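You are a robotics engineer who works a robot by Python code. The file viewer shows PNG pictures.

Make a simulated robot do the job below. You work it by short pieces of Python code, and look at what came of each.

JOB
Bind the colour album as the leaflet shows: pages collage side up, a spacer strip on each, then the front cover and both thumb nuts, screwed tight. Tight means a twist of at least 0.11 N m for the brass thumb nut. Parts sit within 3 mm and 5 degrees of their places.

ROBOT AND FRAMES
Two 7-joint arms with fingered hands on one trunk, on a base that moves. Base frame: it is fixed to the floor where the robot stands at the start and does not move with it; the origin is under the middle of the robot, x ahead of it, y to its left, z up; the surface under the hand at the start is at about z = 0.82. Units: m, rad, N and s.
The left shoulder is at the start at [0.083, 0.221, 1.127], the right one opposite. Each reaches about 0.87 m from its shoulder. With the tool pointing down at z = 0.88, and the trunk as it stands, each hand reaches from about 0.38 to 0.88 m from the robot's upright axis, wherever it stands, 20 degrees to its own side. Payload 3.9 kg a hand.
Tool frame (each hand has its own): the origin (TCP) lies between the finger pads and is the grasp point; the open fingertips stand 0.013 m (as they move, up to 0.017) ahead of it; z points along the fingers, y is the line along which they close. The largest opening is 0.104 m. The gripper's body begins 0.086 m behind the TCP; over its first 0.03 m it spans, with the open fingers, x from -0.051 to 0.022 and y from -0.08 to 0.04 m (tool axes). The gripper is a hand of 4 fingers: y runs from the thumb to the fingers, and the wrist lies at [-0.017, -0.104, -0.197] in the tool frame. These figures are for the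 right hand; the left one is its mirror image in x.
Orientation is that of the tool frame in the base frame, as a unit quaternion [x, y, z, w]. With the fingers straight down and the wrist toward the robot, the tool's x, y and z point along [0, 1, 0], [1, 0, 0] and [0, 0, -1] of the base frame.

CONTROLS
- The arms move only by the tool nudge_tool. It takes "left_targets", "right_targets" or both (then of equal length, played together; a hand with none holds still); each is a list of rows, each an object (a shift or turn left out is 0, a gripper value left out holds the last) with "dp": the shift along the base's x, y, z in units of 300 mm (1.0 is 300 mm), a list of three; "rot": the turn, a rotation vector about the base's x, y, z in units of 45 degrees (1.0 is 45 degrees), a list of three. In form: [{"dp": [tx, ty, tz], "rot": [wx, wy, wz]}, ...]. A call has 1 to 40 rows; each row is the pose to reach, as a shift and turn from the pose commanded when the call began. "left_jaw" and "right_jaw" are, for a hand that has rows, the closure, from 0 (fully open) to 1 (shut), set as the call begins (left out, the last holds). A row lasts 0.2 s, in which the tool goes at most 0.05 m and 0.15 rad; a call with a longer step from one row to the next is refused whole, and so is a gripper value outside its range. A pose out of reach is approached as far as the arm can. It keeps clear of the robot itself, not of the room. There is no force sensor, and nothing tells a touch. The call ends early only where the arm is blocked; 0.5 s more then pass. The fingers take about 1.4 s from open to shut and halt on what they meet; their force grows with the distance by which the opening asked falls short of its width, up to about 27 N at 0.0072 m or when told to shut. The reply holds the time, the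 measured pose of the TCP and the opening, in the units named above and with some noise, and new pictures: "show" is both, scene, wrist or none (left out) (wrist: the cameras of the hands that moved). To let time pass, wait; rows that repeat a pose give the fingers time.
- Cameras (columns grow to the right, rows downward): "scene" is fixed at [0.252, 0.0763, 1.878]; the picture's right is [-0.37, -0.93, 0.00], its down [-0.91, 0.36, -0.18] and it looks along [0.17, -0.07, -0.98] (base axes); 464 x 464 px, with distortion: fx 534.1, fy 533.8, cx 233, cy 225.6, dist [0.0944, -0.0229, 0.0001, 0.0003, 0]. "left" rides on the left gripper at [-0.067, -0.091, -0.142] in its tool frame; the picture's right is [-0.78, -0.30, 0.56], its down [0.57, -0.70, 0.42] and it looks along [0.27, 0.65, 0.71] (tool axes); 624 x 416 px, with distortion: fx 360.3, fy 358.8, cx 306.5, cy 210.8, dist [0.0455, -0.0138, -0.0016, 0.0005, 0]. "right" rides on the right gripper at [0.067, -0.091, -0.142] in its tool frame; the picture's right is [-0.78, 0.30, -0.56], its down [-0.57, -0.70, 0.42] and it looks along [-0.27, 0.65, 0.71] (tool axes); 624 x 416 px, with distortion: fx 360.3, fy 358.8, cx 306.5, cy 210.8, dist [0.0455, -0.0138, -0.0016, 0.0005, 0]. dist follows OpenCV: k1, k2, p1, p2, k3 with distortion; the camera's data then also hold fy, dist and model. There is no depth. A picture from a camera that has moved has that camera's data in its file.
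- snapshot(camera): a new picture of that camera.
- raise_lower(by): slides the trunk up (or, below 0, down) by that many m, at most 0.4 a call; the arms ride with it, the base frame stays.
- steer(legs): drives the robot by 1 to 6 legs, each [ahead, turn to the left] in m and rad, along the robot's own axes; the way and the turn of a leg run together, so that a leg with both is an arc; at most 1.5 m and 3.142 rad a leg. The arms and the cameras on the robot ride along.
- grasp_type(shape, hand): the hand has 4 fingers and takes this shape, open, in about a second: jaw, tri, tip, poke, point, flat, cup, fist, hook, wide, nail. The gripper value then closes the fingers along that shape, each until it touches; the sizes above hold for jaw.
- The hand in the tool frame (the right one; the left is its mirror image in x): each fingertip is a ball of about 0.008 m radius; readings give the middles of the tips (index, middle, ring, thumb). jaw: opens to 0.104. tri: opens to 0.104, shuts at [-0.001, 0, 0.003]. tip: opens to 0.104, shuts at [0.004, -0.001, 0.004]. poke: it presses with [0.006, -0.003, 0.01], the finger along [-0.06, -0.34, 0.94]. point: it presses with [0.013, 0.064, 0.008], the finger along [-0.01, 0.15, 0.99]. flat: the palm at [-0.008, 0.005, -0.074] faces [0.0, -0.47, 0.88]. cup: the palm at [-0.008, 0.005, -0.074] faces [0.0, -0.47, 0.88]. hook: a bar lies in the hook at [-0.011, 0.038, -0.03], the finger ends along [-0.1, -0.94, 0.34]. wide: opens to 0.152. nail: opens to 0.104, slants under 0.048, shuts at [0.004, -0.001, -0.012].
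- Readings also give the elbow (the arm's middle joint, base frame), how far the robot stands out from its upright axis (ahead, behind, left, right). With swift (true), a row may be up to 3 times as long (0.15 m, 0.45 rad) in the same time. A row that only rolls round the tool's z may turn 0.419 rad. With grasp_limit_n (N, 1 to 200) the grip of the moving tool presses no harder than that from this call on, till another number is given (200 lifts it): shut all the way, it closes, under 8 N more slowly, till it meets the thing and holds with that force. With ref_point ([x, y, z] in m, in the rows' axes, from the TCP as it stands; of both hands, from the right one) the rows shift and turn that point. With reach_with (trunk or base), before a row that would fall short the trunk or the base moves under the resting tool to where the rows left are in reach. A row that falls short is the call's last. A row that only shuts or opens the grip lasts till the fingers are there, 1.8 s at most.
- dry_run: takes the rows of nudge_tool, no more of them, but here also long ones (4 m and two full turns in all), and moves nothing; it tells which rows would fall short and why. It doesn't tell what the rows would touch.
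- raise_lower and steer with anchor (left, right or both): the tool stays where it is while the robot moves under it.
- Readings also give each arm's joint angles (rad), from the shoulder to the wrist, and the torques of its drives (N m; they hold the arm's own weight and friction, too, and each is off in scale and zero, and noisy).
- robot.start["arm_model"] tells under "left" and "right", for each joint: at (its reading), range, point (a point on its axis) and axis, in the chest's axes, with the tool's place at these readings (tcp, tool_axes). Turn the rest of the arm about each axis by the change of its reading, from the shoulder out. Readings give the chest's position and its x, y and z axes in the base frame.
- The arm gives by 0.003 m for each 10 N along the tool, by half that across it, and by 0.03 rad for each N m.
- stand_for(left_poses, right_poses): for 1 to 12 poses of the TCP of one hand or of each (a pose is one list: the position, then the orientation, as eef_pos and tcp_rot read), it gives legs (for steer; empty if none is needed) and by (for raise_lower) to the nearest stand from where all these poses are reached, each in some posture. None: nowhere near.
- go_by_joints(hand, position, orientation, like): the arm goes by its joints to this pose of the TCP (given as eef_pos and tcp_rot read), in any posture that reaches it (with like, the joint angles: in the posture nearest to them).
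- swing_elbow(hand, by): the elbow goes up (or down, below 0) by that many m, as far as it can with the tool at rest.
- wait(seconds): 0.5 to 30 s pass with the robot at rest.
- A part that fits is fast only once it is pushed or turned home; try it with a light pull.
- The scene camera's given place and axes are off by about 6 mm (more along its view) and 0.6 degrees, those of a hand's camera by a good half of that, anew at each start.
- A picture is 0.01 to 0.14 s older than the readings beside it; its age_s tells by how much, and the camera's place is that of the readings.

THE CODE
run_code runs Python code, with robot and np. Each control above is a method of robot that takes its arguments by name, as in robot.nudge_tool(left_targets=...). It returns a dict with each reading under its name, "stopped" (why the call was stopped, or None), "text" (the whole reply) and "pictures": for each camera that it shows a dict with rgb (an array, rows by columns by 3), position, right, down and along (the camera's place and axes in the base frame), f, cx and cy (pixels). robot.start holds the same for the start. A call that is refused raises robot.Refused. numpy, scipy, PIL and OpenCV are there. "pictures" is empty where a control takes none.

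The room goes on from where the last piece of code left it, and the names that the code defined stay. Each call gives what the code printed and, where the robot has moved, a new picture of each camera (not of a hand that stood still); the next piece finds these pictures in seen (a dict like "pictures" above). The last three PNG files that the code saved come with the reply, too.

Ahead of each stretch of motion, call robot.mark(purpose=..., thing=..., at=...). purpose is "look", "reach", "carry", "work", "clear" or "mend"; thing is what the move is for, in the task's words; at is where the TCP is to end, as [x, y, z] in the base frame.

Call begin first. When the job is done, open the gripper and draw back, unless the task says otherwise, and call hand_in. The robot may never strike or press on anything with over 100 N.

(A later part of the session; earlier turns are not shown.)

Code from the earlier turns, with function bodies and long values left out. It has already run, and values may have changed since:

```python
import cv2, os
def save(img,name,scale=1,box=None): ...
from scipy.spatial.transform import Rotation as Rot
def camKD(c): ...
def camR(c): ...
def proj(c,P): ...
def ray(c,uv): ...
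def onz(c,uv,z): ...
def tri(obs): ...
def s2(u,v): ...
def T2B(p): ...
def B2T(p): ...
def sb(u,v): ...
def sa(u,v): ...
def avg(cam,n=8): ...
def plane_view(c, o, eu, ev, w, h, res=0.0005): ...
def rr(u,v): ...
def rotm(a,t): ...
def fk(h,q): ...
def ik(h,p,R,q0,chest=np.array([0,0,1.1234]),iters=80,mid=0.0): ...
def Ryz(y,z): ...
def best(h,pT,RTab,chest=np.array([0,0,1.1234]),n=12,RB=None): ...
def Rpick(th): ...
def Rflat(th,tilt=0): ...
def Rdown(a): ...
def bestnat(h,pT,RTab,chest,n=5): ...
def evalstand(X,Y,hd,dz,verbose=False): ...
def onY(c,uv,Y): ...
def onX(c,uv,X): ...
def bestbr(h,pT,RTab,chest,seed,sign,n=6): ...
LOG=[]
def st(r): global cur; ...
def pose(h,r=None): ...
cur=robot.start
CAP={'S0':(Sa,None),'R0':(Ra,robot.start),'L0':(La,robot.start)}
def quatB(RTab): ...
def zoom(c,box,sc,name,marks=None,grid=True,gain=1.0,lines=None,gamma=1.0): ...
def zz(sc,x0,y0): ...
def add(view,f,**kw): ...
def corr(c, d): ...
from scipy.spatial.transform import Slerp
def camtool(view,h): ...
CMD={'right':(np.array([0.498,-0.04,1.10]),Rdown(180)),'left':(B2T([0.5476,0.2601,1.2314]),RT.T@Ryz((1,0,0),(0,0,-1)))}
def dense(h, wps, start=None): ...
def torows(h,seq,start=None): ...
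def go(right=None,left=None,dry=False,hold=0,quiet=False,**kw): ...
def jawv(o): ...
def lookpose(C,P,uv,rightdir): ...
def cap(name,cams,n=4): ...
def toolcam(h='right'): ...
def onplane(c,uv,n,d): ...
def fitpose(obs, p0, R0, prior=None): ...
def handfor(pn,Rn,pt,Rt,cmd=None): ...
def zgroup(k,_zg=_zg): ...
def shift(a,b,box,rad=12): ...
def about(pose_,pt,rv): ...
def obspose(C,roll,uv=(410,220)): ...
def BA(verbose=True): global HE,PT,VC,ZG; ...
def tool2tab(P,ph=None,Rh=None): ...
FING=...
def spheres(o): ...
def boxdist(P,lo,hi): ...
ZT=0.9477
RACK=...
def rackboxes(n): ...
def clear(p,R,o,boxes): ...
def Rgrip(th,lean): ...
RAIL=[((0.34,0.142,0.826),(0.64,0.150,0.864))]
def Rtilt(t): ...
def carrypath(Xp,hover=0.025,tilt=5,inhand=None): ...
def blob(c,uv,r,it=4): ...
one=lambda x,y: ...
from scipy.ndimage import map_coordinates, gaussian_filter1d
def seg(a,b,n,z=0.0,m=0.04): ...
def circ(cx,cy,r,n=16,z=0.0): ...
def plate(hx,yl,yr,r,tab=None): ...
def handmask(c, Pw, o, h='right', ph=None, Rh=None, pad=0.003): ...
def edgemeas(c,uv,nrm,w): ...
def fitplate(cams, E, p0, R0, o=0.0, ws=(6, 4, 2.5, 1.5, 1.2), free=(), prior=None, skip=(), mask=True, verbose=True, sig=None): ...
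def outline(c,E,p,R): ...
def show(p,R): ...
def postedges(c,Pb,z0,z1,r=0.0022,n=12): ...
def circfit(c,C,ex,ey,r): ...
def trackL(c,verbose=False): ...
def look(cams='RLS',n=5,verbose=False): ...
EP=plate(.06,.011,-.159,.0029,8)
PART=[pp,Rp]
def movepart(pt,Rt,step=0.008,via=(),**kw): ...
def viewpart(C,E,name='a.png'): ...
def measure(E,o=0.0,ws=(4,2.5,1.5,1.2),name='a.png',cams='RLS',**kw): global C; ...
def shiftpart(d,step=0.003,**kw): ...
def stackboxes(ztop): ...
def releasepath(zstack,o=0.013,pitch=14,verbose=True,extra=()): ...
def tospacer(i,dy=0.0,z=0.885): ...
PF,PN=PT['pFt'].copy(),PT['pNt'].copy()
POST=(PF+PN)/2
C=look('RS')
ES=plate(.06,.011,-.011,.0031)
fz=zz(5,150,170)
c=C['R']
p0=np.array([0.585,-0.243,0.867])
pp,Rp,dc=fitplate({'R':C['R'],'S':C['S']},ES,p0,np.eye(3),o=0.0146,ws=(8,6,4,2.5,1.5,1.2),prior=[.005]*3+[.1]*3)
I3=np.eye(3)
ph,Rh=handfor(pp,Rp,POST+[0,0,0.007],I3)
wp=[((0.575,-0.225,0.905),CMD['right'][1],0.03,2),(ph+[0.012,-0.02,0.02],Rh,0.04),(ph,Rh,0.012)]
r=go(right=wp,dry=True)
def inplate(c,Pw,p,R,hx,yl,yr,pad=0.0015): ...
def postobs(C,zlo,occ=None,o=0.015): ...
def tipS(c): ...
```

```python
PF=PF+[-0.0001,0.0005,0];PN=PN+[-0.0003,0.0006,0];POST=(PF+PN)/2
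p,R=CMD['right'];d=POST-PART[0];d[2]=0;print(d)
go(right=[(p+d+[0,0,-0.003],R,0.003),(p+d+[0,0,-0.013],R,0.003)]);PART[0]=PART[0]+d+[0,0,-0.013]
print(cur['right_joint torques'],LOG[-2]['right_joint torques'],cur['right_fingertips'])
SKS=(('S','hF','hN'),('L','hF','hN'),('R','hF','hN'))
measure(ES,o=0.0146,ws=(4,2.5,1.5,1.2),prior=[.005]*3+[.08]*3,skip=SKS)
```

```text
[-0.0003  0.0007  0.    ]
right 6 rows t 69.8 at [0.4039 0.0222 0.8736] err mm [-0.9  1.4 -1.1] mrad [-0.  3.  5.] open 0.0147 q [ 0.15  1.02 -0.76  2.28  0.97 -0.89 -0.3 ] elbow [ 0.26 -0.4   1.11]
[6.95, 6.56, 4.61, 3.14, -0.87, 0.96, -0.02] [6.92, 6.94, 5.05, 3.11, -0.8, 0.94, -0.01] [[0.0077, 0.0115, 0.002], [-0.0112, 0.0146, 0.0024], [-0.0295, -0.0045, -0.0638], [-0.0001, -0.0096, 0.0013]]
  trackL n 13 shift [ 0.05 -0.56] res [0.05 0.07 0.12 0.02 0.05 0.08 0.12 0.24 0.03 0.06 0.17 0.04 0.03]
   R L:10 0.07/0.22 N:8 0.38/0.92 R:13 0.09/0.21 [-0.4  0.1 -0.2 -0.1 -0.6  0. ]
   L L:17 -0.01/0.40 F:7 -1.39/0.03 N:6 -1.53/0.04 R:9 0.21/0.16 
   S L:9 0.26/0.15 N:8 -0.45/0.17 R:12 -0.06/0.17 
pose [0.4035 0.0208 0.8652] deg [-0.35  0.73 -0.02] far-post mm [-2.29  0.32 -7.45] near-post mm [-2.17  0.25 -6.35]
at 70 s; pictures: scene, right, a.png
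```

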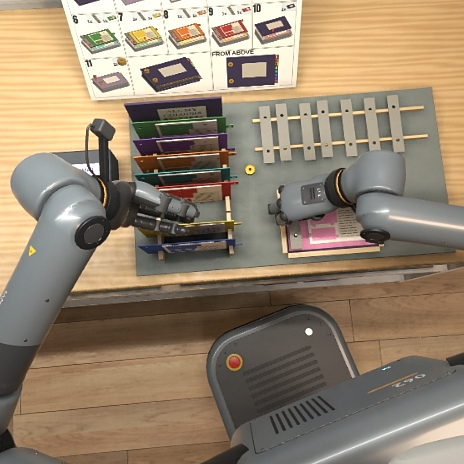

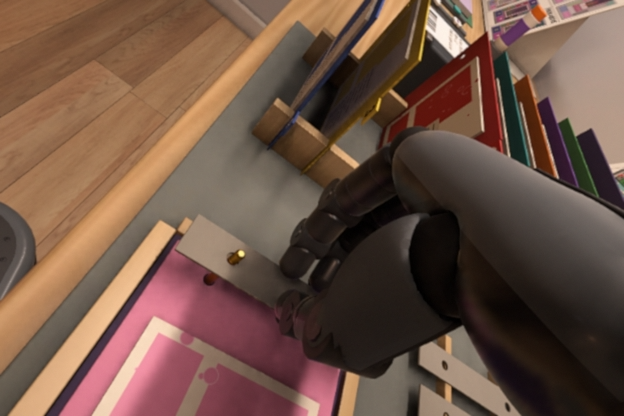

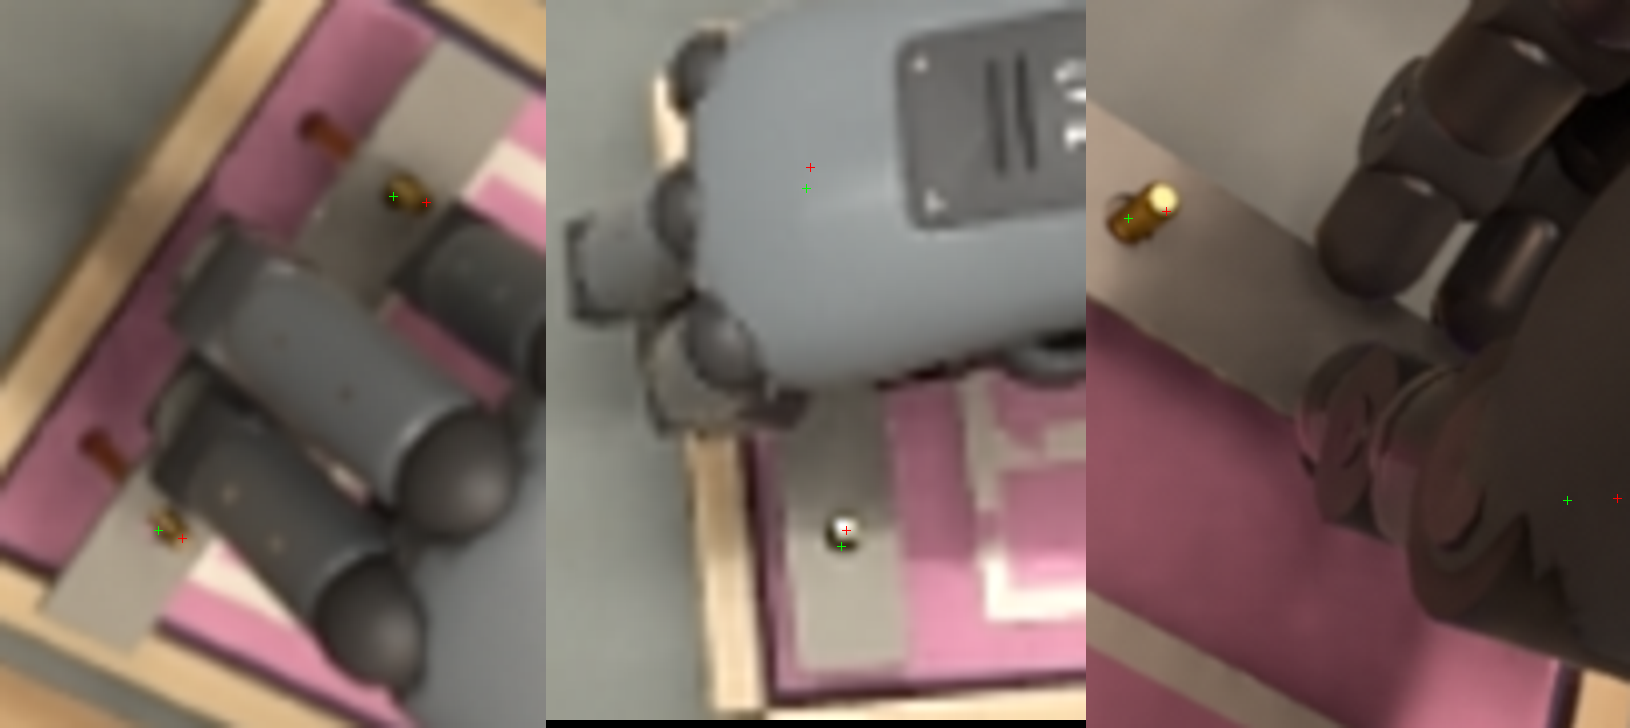

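```python
def pathclear(wp,o,boxes,start=None):
    seq=dense('right',wp,start);r=[clear(p,R,o,boxes) for p,R in seq];i=int(np.argmin([x[0] for x in r]))
    return round(r[i][0]*1e3,1),str(r[i][1]),i,len(seq)
left_=['purple','blue','teal','green','yellow','orange','red','cover']
def rackall(skip=None): return sum([rackboxes(m) for m in left_ if m!=skip],[])+RAIL
def postboxes(): return [((P_[0]-.0025,P_[1]-.0025,.83),(P_[0]+.0025,P_[1]+.0025,.873)) for P_ in(PF,PN)]
p,R=CMD['right']
go(right=[(p+[0.0005,0,-0.0245],R,0.007)])
print(cur['right_joint torques'])
robot.mark(purpose='clear',thing='spacer strip',at=list(T2B((0.405,0.02,0.905))))
go(right=[(CMD['right'][0],None,0.02)],right_jaw=0.76,quiet=True)
def topage(n,th,dz,lean,dx=0.002):
    p,R=CMD['right'];Rg=Rgrip(th,lean);pg=np.array([RACK[n][0]+dx,0.1432,ZT-dz]);pre=pg-Rg[:,2]*0.026
    mid=Slerp([0,1],Rot.from_matrix([R,Rg]))(0.8).as_matrix()
    return [((p[0],p[1],0.905),R,0.02,1.5),((pre[0]*.8+p[0]*.2,0.07,0.955),mid,0.035),(pre,Rg,0.02)],pg,Rg
wp,pg,Rg=topage('purple',30,0.014,1)
print(pathclear(wp,0.025,rackall()+postboxes()),pathclear(wp,0.008,rackall()))
r=go(right=wp,dry=True)
if 'every row is in reach' in r['text']:
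    go(right=wp[:1],quiet=True)
    robot.mark(purpose='reach',thing='purple page',at=list(T2B(pg)))
    go(right=[wp[1]+(1.5,),wp[2]],right_jaw=0.92,grasp_limit_n=200)
    print(cur['right_fingertips'])
    C=look('RLS')
    zoom(C['L'],(380,0,560,130),6,'a.png',gamma=0.8,marks=proj(C['L'],T2B(np.vstack([tool2tab(cur['right_fingertips']),[[0.5526,0.1365,ZT]]]))))
    zoom(C['L'],(340,140,540,300),5,'b.png',gamma=0.8)
```

```text
right 5 rows t 71.2 at [0.4053 0.0207 0.8494] err mm [ 0.  -0.  -0.8] mrad [-2.  0.  3.] open 0.0147 q [ 0.14  0.99 -0.8   2.22  0.95 -0.85 -0.34] elbow [ 0.25 -0.39  1.1 ]
[6.07, 6.64, 4.2, 3.45, -0.86, 0.99, -0.02]
(np.float64(5.0), 'i', 18, 19) (np.float64(7.1), 'i', 18, 19)
19 rows: every row is in reach
right fingertips at the last pose, as now bent (base frame): [[0.587, -0.046, 0.953], [0.584, -0.056, 0.935], [0.539, -0.104, 0.948], [0.546, -0.038, 0.945]]
right 17 rows t 77.4 at [0.5535 0.1205 0.9455] err mm [-0.6 -0.2 -1.2] mrad [-4. -2. -1.] open 0.0086 q [-0.08  0.19 -0.4   1.96  0.31 -0.66  1.06] elbow [ 0.15 -0.23  0.98]
[[0.0078, 0.0122, 0.004], [-0.0115, 0.0116, 0.0034], [-0.0295, -0.0076, -0.0544], [-0.0008, -0.0131, 0.0036]]
at 77 s; pictures: scene, right, a.png, b.png
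```

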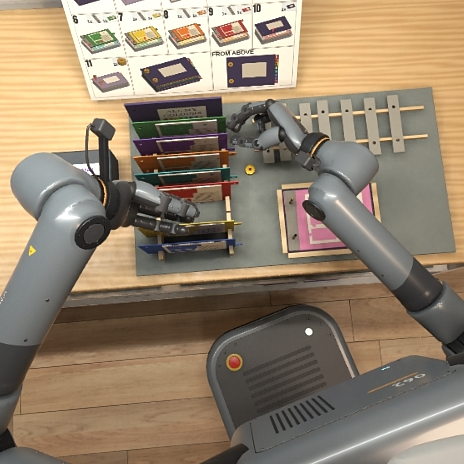

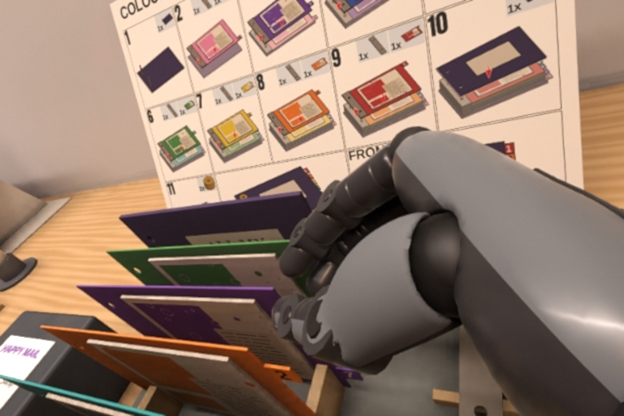

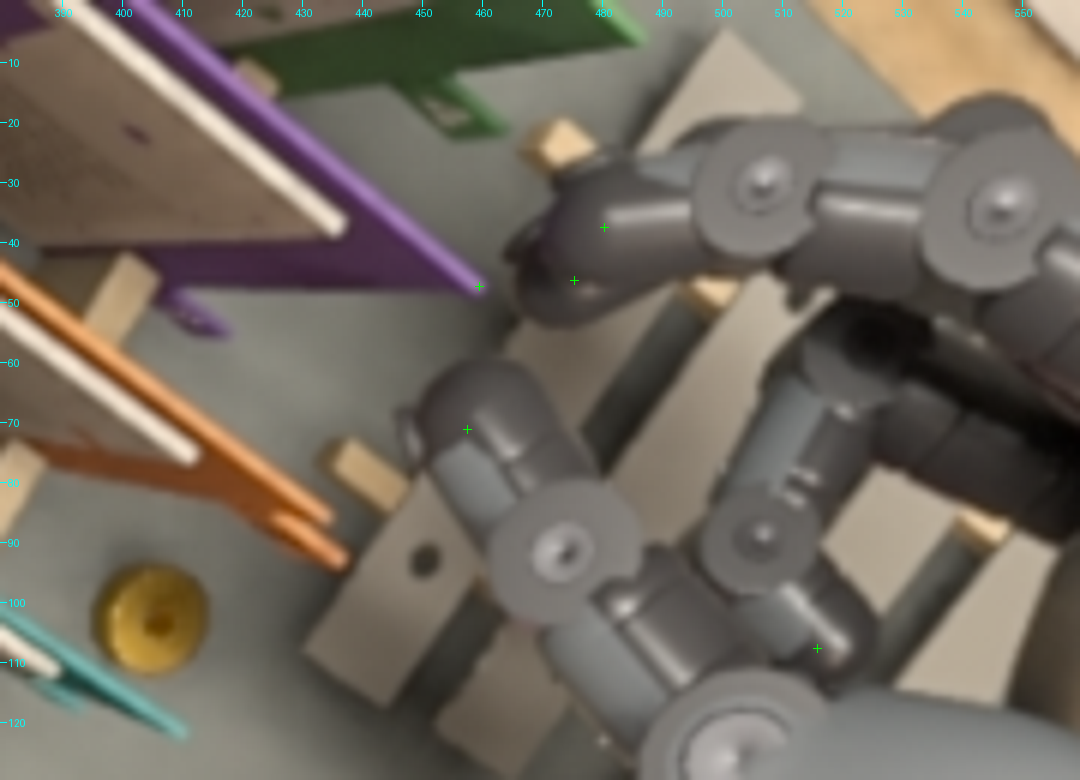

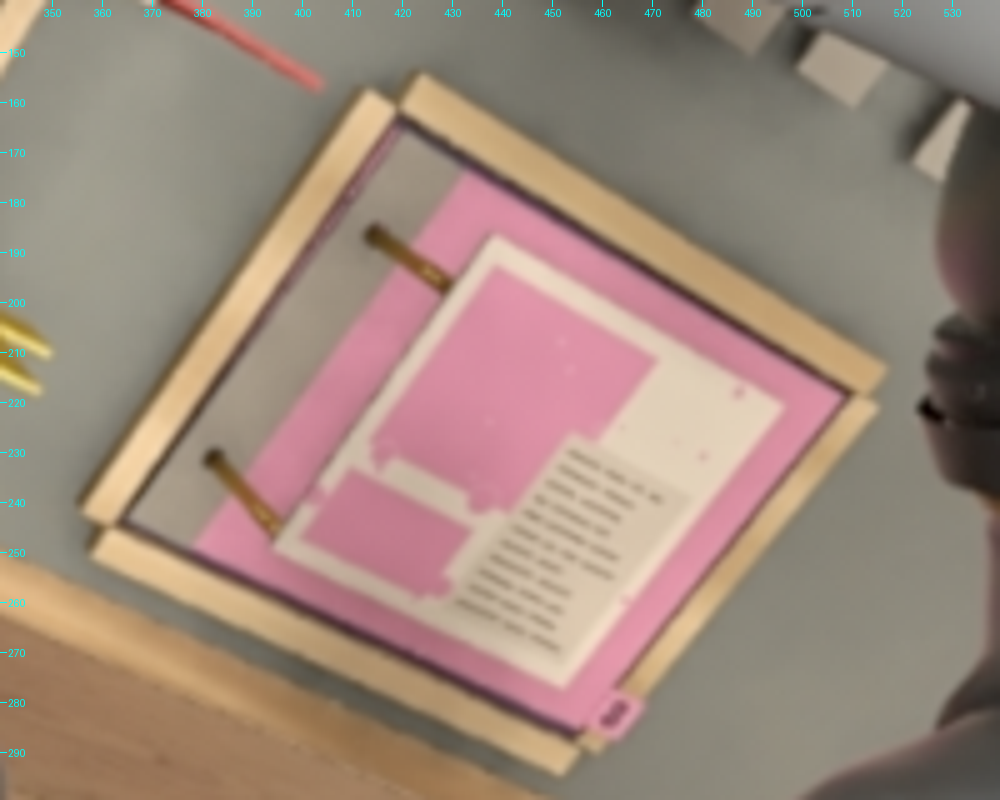

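```python
def fetchpage(n,pg,Rg,hover=0.022,tilt=5,inhand=None,E=None):
    global EP
    go(right=[(pg,Rg,0.008)])
    wp=carrypath(RACK[n][0]+0.0005,hover,tilt,inhand)
    r=go(right=wp,dry=True)
    if 'every row is in reach' not in r['text']: raise RuntimeError('reach')
    go(right=[(CMD['right'][0],None,0.02)],right_jaw=1.0,quiet=True)
    print(cur['right_fingertips'])
    robot.mark(purpose='carry',thing=n+' page' if n!='cover' else 'front cover',at=list(T2B((0.448,-0.13,0.875))))
    go(right=wp);left_.remove(n)
    print(cur['right_fingertips'])
    PART[0],PART[1]=POST+[0,0,hover],Rtilt(tilt)
    EP=E or plate(.06,.011,-.159,.0029,RACK[n][1])
def coarse(E,rng=14):
    # search height and roll of the held plate against the left and scene pictures
    global C
    C=look('RLS');best_=None
    P_=np.vstack([E[k][0] for k in 'LFNR']);G={}
    for k,c in C.items():
        A=cv2.GaussianBlur(np.asarray(c['rgb'],np.float32),(0,0),1.2)
        G[k]=np.minimum(np.sqrt((cv2.Sobel(A,cv2.CV_32F,1,0)**2+cv2.Sobel(A,cv2.CV_32F,0,1)**2).sum(2)),120)
    ph,Rh=pose('right');piv=ph+Rh@[0,0,0.003]
    def score(x):
        p,R=about(PART,piv,x[:3]);p=p+x[3:];Pw=T2B(p+P_@R.T);s=0
        for k,c in C.items():
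            uv=proj(c,Pw);s+=map_coordinates(G[k],[uv[:,1],uv[:,0]],order=1).mean()
        return s
    cand=[(score(np.r_[np.radians([a,b,g]),0,0,0]),a,b,g) for a in np.arange(-6,6.1,.75) for b in np.arange(-10,10.1,1.25) for g in(-2,-1,0,1,2)]
    cand.sort(reverse=True);print('coarse',[tuple(np.round(c_,1)) for c_ in cand[:2]])
    PART[0],PART[1]=about(PART,piv,np.radians(cand[0][1:]))
fetchpage('purple',pg,Rg)
coarse(EP);measure(EP,ws=(6,4,2.5,1.5,1.2))
zoom(C['R'],(0,200,420,416),3,'b.png',gamma=0.75,lines=outline(C['R'],EP,*PART))
```

```text
right 5 rows t 78.8 at [0.5548 0.1438 0.9331] err mm [ 0.2  0.6 -0.6] mrad [-4. -2. -1.] open 0.0086 q [-0.02  0.23 -0.48  1.88  0.21 -0.58  1.2 ] elbow [ 0.17 -0.23  0.99]
23 rows: every row is in reach
right fingertips at the last pose, as now bent (base frame): [[0.401, -0.251, 0.893], [0.382, -0.255, 0.895], [0.377, -0.314, 0.919], [0.394, -0.251, 0.918]]
[[0.0069, 0.006, 0.0028], [-0.0114, 0.0058, 0.0029], [-0.0298, -0.0072, -0.0569], [0.0004, -0.0054, 0.002]]
right 23 rows t 85.0 at [ 0.4522 -0.128   0.9058] err mm [0.4 0.3 0.1] mrad [-5.  4.  2.] open 0.0 q [-0.06  1.02 -0.18  1.81  1.82 -1.52  1.59] elbow [ 0.22 -0.42  1.12]
[[0.0069, 0.0017, 0.002], [-0.0113, 0.0034, 0.003], [-0.0302, -0.0039, -0.0645], [-0.0018, -0.0056, 0.0015]]
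coarse [(np.float64(209.8), np.float64(-1.5), np.float64(5.0), np.float64(-1.0)), (np.float64(209.7), np.float64(-4.5), np.float64(2.5), np.float64(1.0))]
  trackL n 12 shift [-0.11 -1.14] res [0.01 0.03 0.12 0.11 0.15 0.18 0.15 0.09 0.08 0.05 0.12 0.09]
   R L:13 0.29/1.08 F:10 0.07/0.56 N:8 0.51/1.27 hN:10 0.08/1.25 [ 0.1 -0.2  0.1  0.4  0.3  0.1]
   L L:22 -0.29/0.53 F:8 0.09/0.65 N:17 0.03/0.85 R:2 0.41/0.96 hF:5 -1.48/1.11 hN:6 -1.04/0.34 
   S L:8 0.15/0.37 F:9 1.05/0.83 N:18 -0.05/0.58 hF:12 -0.19/0.49 hN:3 1.18/0.12 
pose [0.4119 0.0219 0.8938] deg [-5.49  2.66 -3.06] far-post mm [ 6.08 -0.58 20.06] near-post mm [ 6.37  3.21 23.32]
at 85 s; pictures: scene, right, a.png, b.png
```

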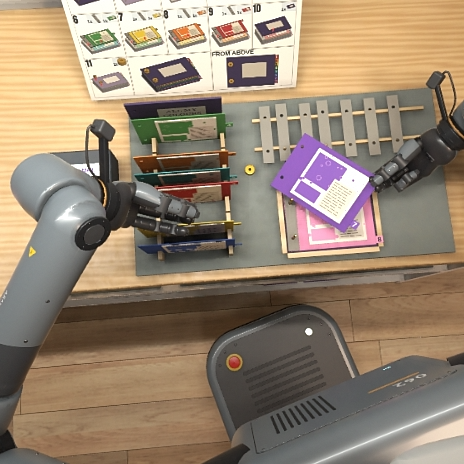

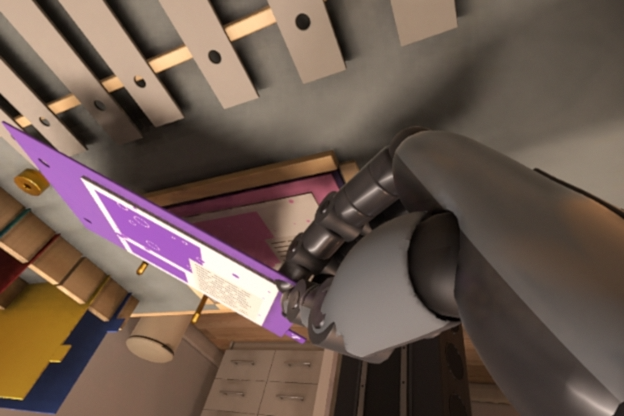

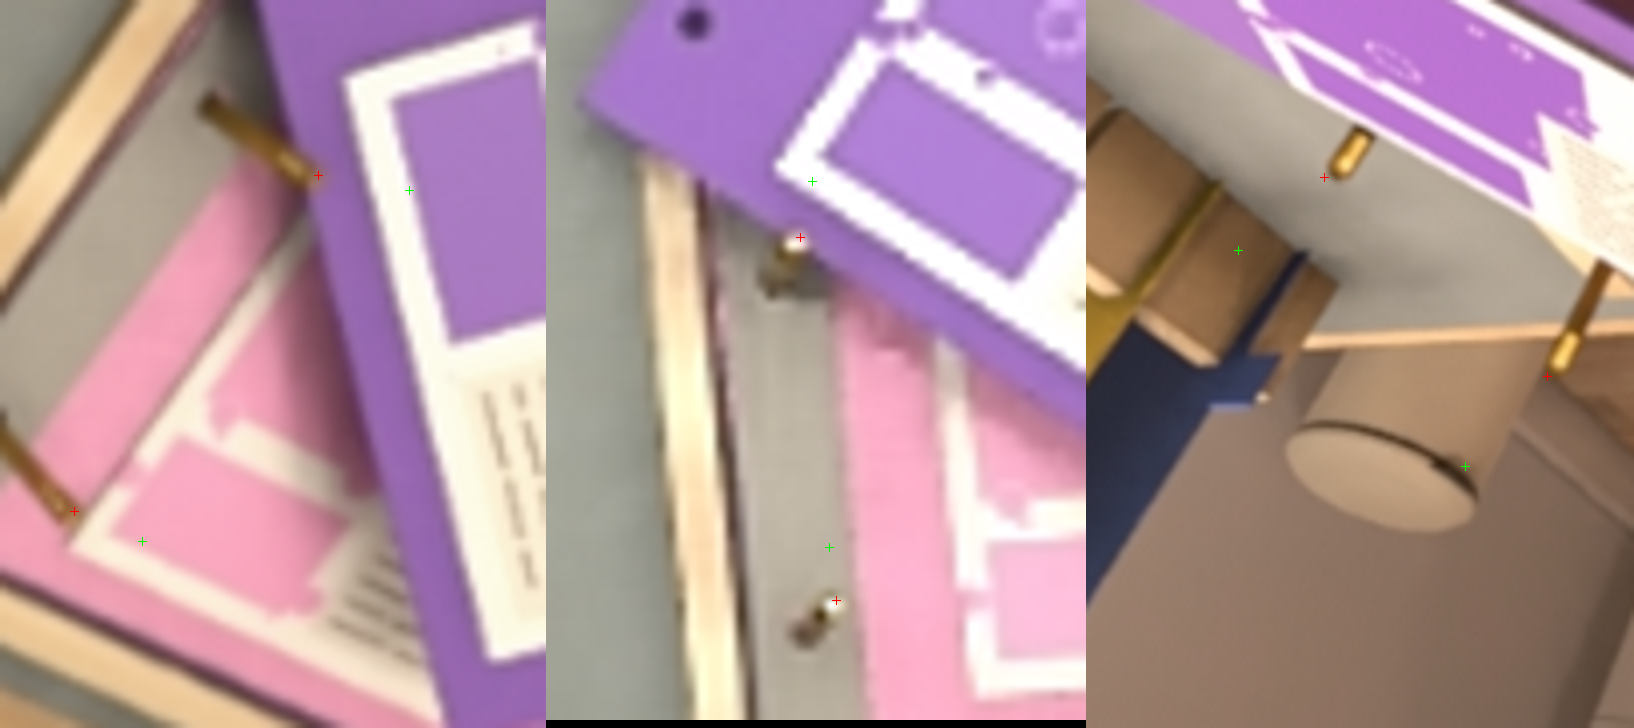

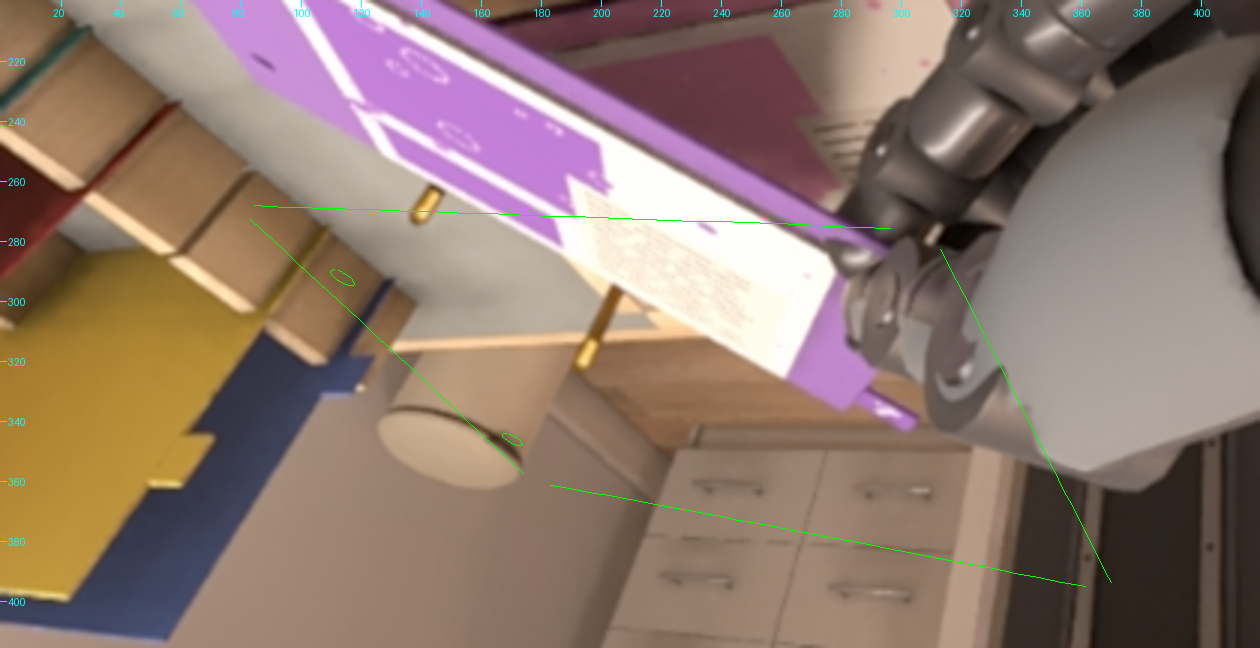

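```python
zoom(C['S'],(255,115,420,260),7,'a.png')
zoom(C['L'],(380,60,600,300),5,'b.png',gamma=0.8)
zoom(C['R'],(0,100,380,400),3.5,'c.png',gamma=0.75)
print(cur['right_fingertips'],cur['right_joint torques'])
```

```text
[[0.0069, 0.0017, 0.002], [-0.0113, 0.0034, 0.003], [-0.0302, -0.0039, -0.0645], [-0.0018, -0.0056, 0.0015]] [6.78, 14.02, 5.21, 2.41, 0.68, -0.22, -0.19]
at 85 s; pictures: a.png, b.png, c.png
```

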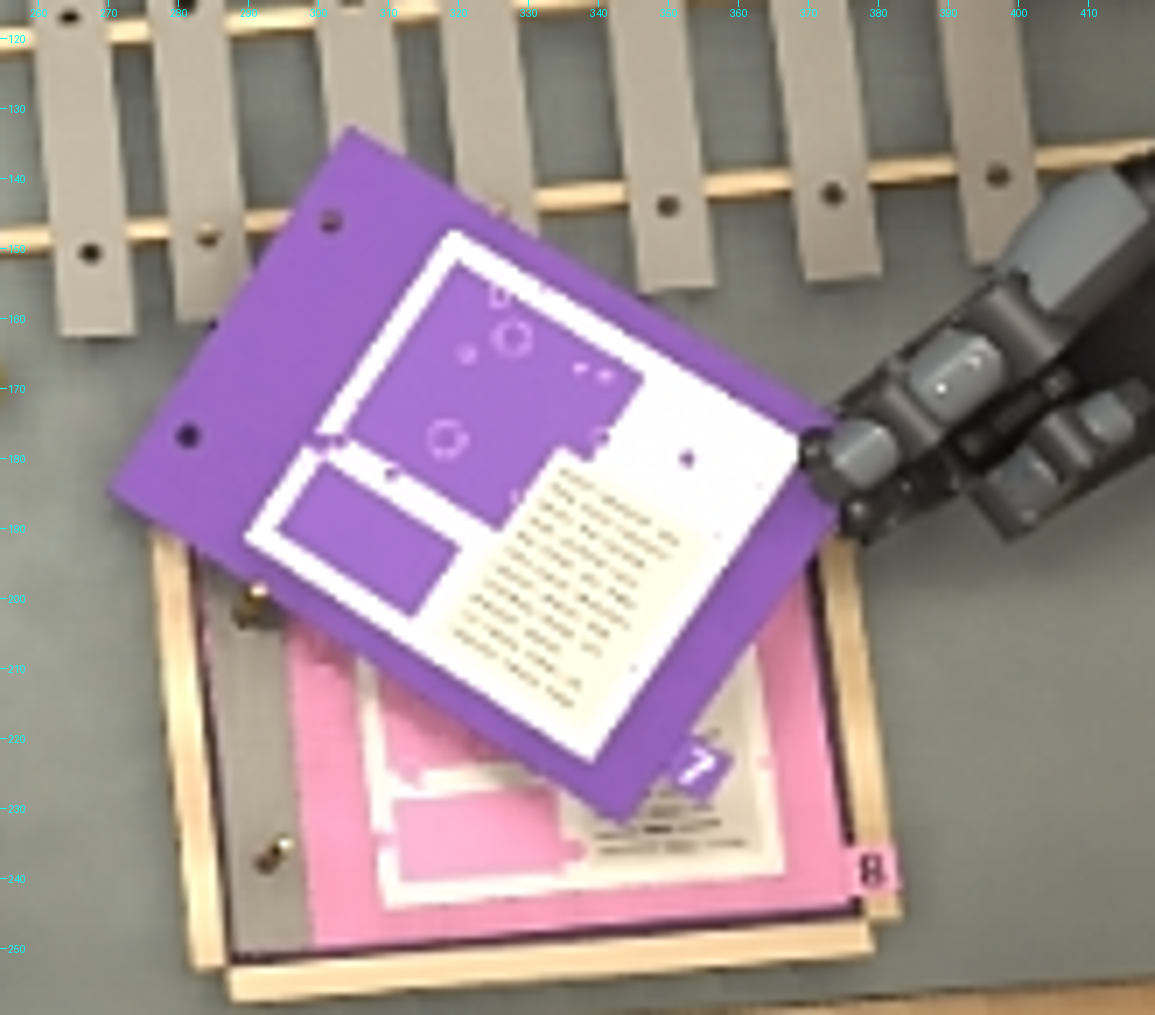

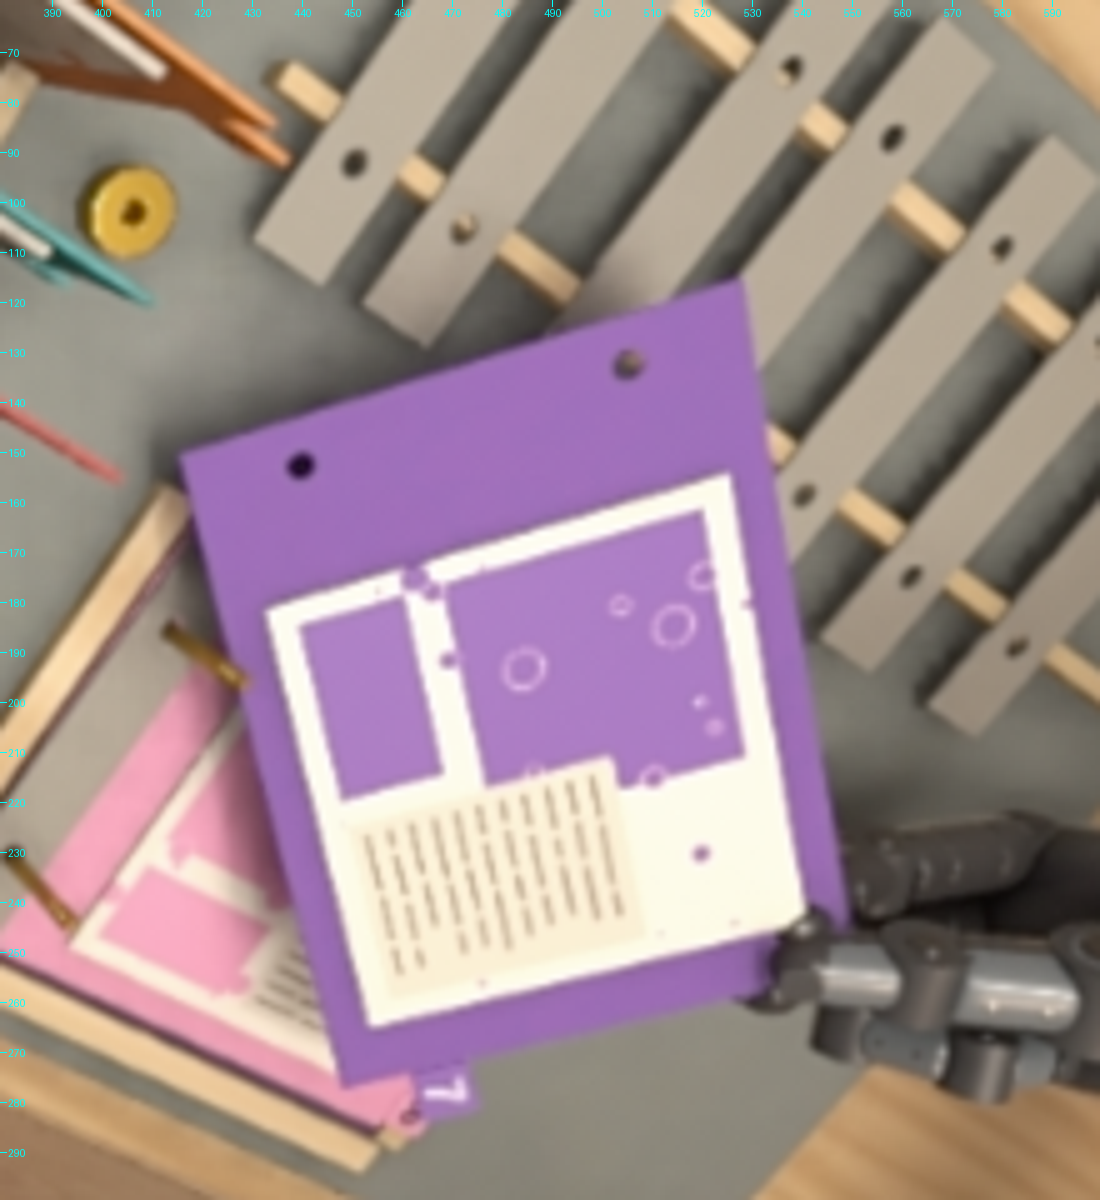

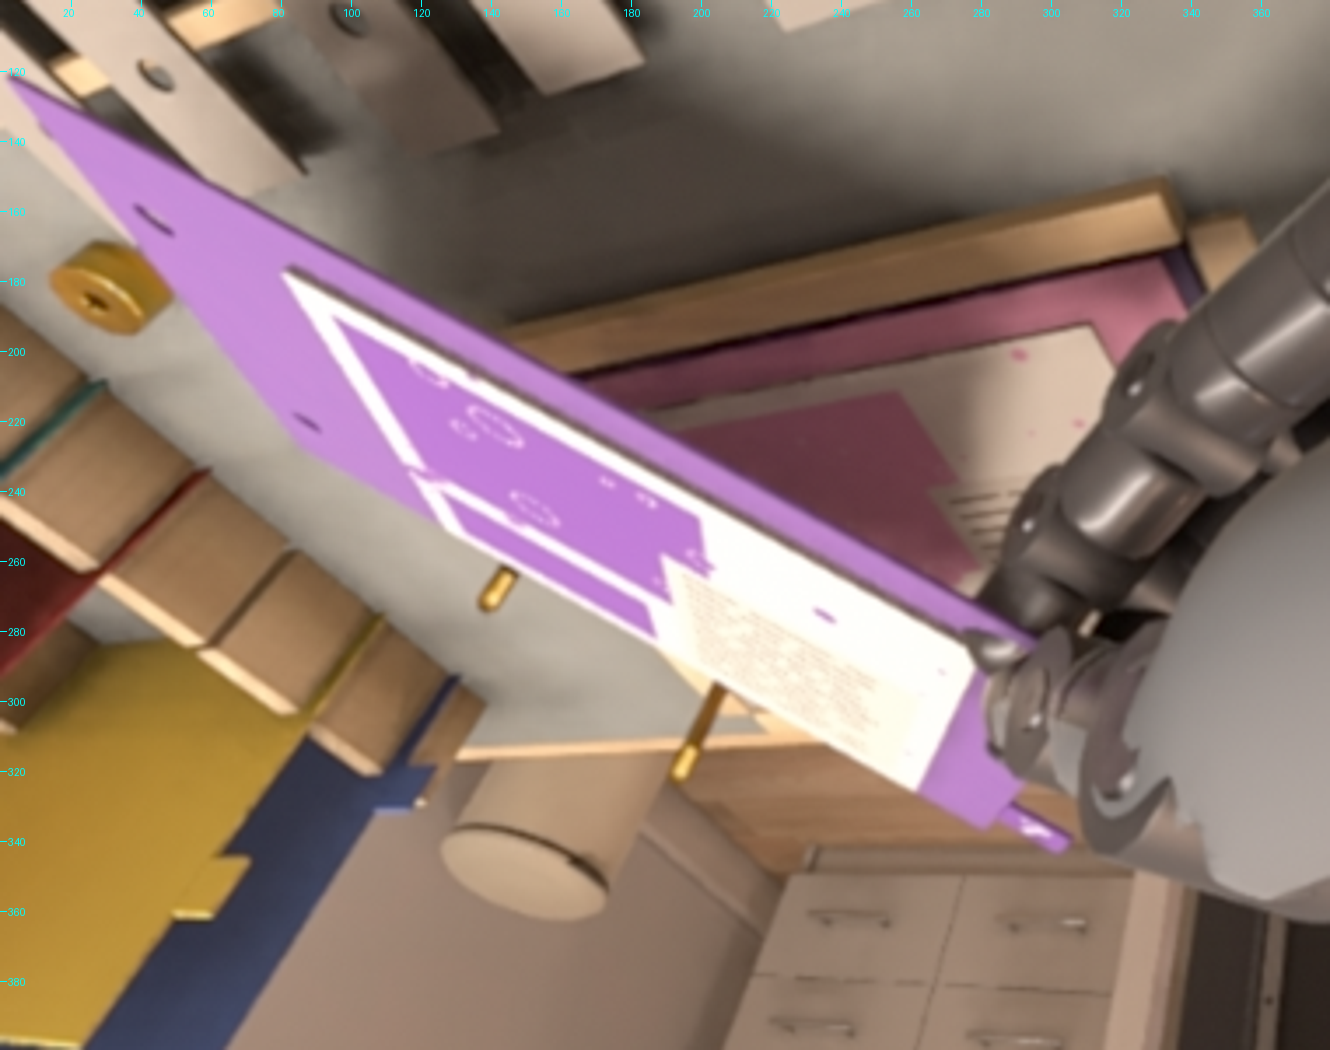

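```python
fs,fl_,fr_=zz(7,255,115),zz(5,380,60),zz(3.5,0,100)
obs=[(C['S'],(.06,.011,0),fs(351,126),.5),(C['S'],(-.06,.011,0),fs(107,490),.5),(C['S'],(-.06,-.159,0),fs(620,826),.5),(C['S'],(.035,0,0),fs(331,221),.3),(C['S'],(-.035,0,0),fs(188,436),.3),
(C['L'],(.06,.011,0),fl_(743,278),.5),(C['L'],(-.06,.011,0),fl_(180,456),.5),(C['L'],(-.06,-.159,0),fl_(342,1088),.5),(C['L'],(.035,0,0),fl_(628,365),.3),(C['L'],(-.035,0,0),fl_(301,466),.3),
(C['R'],(.06,.011,0),fr_(5,75),1),(C['R'],(.035,0,0),fr_(154,220),1),(C['R'],(-.035,0,0),fr_(306,422),1)]
p,R,e=fitpose(obs,np.array([0.51,0.0,0.87]),Rot.from_euler('z',-40,degrees=True).as_matrix())
p,R,dc=fitplate(C,EP,p,R,ws=(2.5,1.5,1.2),free=('R',));PART[0],PART[1]=p,R;show(p,R)
print('euler zyx',Rot.from_matrix(R).as_euler('ZYX',degrees=True))
for nm,P_ in dict(TL=(.06,.011,0),BL=(-.06,.011,0),BR=(-.06,-.159,0),TR=(.06,-.159,0)).items(): print(nm,p+R@P_)
print('tips in page frame',(tool2tab(cur['right_fingertips'])-p)@R)
print('far post tip in page frame',(PF-p)@R, 'post at z',[( z,np.round((np.r_[PF[:2],z]-p)@R,4)) for z in (0.86,0.865)])
ph,Rh=pose('right');print('page in hand',Rot.from_matrix(Rh.T@R@(Rflat(30).T).T).as_rotvec()*57.3)
```

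```text
R L:30 0.08/0.40 F:29 -0.05/0.37 N:30 0.00/0.50 hF:16 0.21/0.38 hN:16 0.36/0.23 [-1.1  0.7 -0.7 -1.  -2.5 -0.1]
   L L:30 0.01/0.16 F:28 -0.12/0.23 N:29 0.02/0.23 R:19 -0.18/0.20 hF:16 0.22/0.25 hN:16 -0.11/0.03 
   S L:30 -0.12/0.26 F:26 0.39/0.31 N:29 -0.04/0.36 R:19 0.17/0.28 hF:16 0.07/0.11 hN:16 0.04/0.21 
pose [0.514  0.0137 0.8692] deg [-15.18  -9.54 -39.67] far-post mm [ 99.81 -28.01   5.35] near-post mm [116.84  14.36 -11.13]
euler zyx [-38.6558 -13.7882 -10.9958]
TL [ 0.5667 -0.0146  0.8815]
BL [0.4757 0.0582 0.8529]
BR [ 0.3654 -0.0673  0.8844]
TR [ 0.4564 -0.1401  0.913 ]
tips in page frame [[ 0.048  -0.1443 -0.004 ]
 [ 0.0406 -0.1608 -0.0063]
 [ 0.0978 -0.2014 -0.0132]
 [ 0.0467 -0.1534  0.0026]]
far post tip in page frame [-0.059  -0.0431  0.0095] post at z [(0.86, array([-0.0619, -0.0408, -0.0022])), (0.865, array([-0.0607, -0.0417,  0.0026]))]
page in hand [-11.6894  40.1798  -1.4324]
at 85 s; pictures: none, as the robot has not moved
```

```python
robot.mark(purpose='mend',thing='purple page',at=list(T2B((0.455,-0.128,0.945))))
def inhand():
    ph,Rh=pose('right');return Rh.T@(PART[0]-ph),Rh.T@PART[1]
IH0=inhand()
p,R=CMD['right']
go(right=[(p+[0.005,-0.001,0.004],R,0.003),(p+[0.006,-0.001,0.04],R,0.006)]);PART[0]=PART[0]+[0.006,-0.001,0.04]
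print(cur['right_fingertips'])
coarse(EP);measure(EP,ws=(6,4,2.5,1.5,1.2),name=None)
print('euler zyx',Rot.from_matrix(PART[1]).as_euler('ZYX',degrees=True))
IH=inhand();print('change in hand deg',Rot.from_matrix(IH[1]@IH0[1].T).as_rotvec()*57.3)
print('tips in page frame',(tool2tab(cur['right_fingertips'])-PART[0])@PART[1])
zoom(C['R'],(0,100,380,400),3.5,'b.png',gamma=0.75,lines=outline(C['R'],EP,*PART))
zoom(C['L'],(400,80,620,330),5,'a.png',gamma=0.8,lines=outline(C['L'],EP,*PART))
```

```text
right 10 rows t 87.3 at [ 0.4575 -0.1292  0.9449] err mm [-0.2  0.1 -0.8] mrad [-4.  3.  7.] open 0.0 q [-0.06  1.08 -0.1   1.87  1.88 -1.55  1.65] elbow [ 0.22 -0.43  1.13]
[[0.0074, 0.0035, 0.0021], [-0.0107, 0.0026, 0.0017], [-0.0307, -0.0042, -0.0651], [-0.0016, -0.0045, 0.0015]]
coarse [(np.float64(253.0), np.float64(5.2), np.float64(10.0), np.float64(2.0)), (np.float64(250.0), np.float64(5.2), np.float64(8.8), np.float64(2.0))]
  trackL n 10 shift [-0.71 -0.44] res [0.46 0.43 0.49 0.04 0.91 0.33 0.1  0.07 0.08 0.12]
   R L:12 0.82/1.21 F:10 0.07/0.77 N:16 0.02/0.98 hF:12 0.99/0.60 hN:7 0.20/1.35 [-0.  -0.1 -0.1 -0.2 -0.3  0. ]
   L L:7 0.42/0.80 F:6 0.50/0.53 N:30 0.08/0.54 R:19 0.03/0.65 hF:11 -0.28/0.67 hN:3 0.91/0.22 
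   S L:11 -0.50/0.69 F:26 -0.00/0.20 N:16 -0.81/0.27 R:12 -0.32/0.56 hF:5 -0.38/0.35 hN:9 -0.27/0.82 
pose [0.5106 0.0175 0.9134] deg [-12.71   2.23 -38.12] far-post mm [ 97.33 -24.6   42.42] near-post mm [112.37  18.43  40.16]
euler zyx [-38.0572  -2.0104 -12.5094]
change in hand deg [10.3922 -1.1992  5.6921]
tips in page frame [[ 0.0506 -0.1431 -0.0054]
 [ 0.0443 -0.16   -0.0071]
 [ 0.0988 -0.2039 -0.0044]
 [ 0.0476 -0.1527  0.0012]]
at 87 s; pictures: scene, right, b.png, a.png
```

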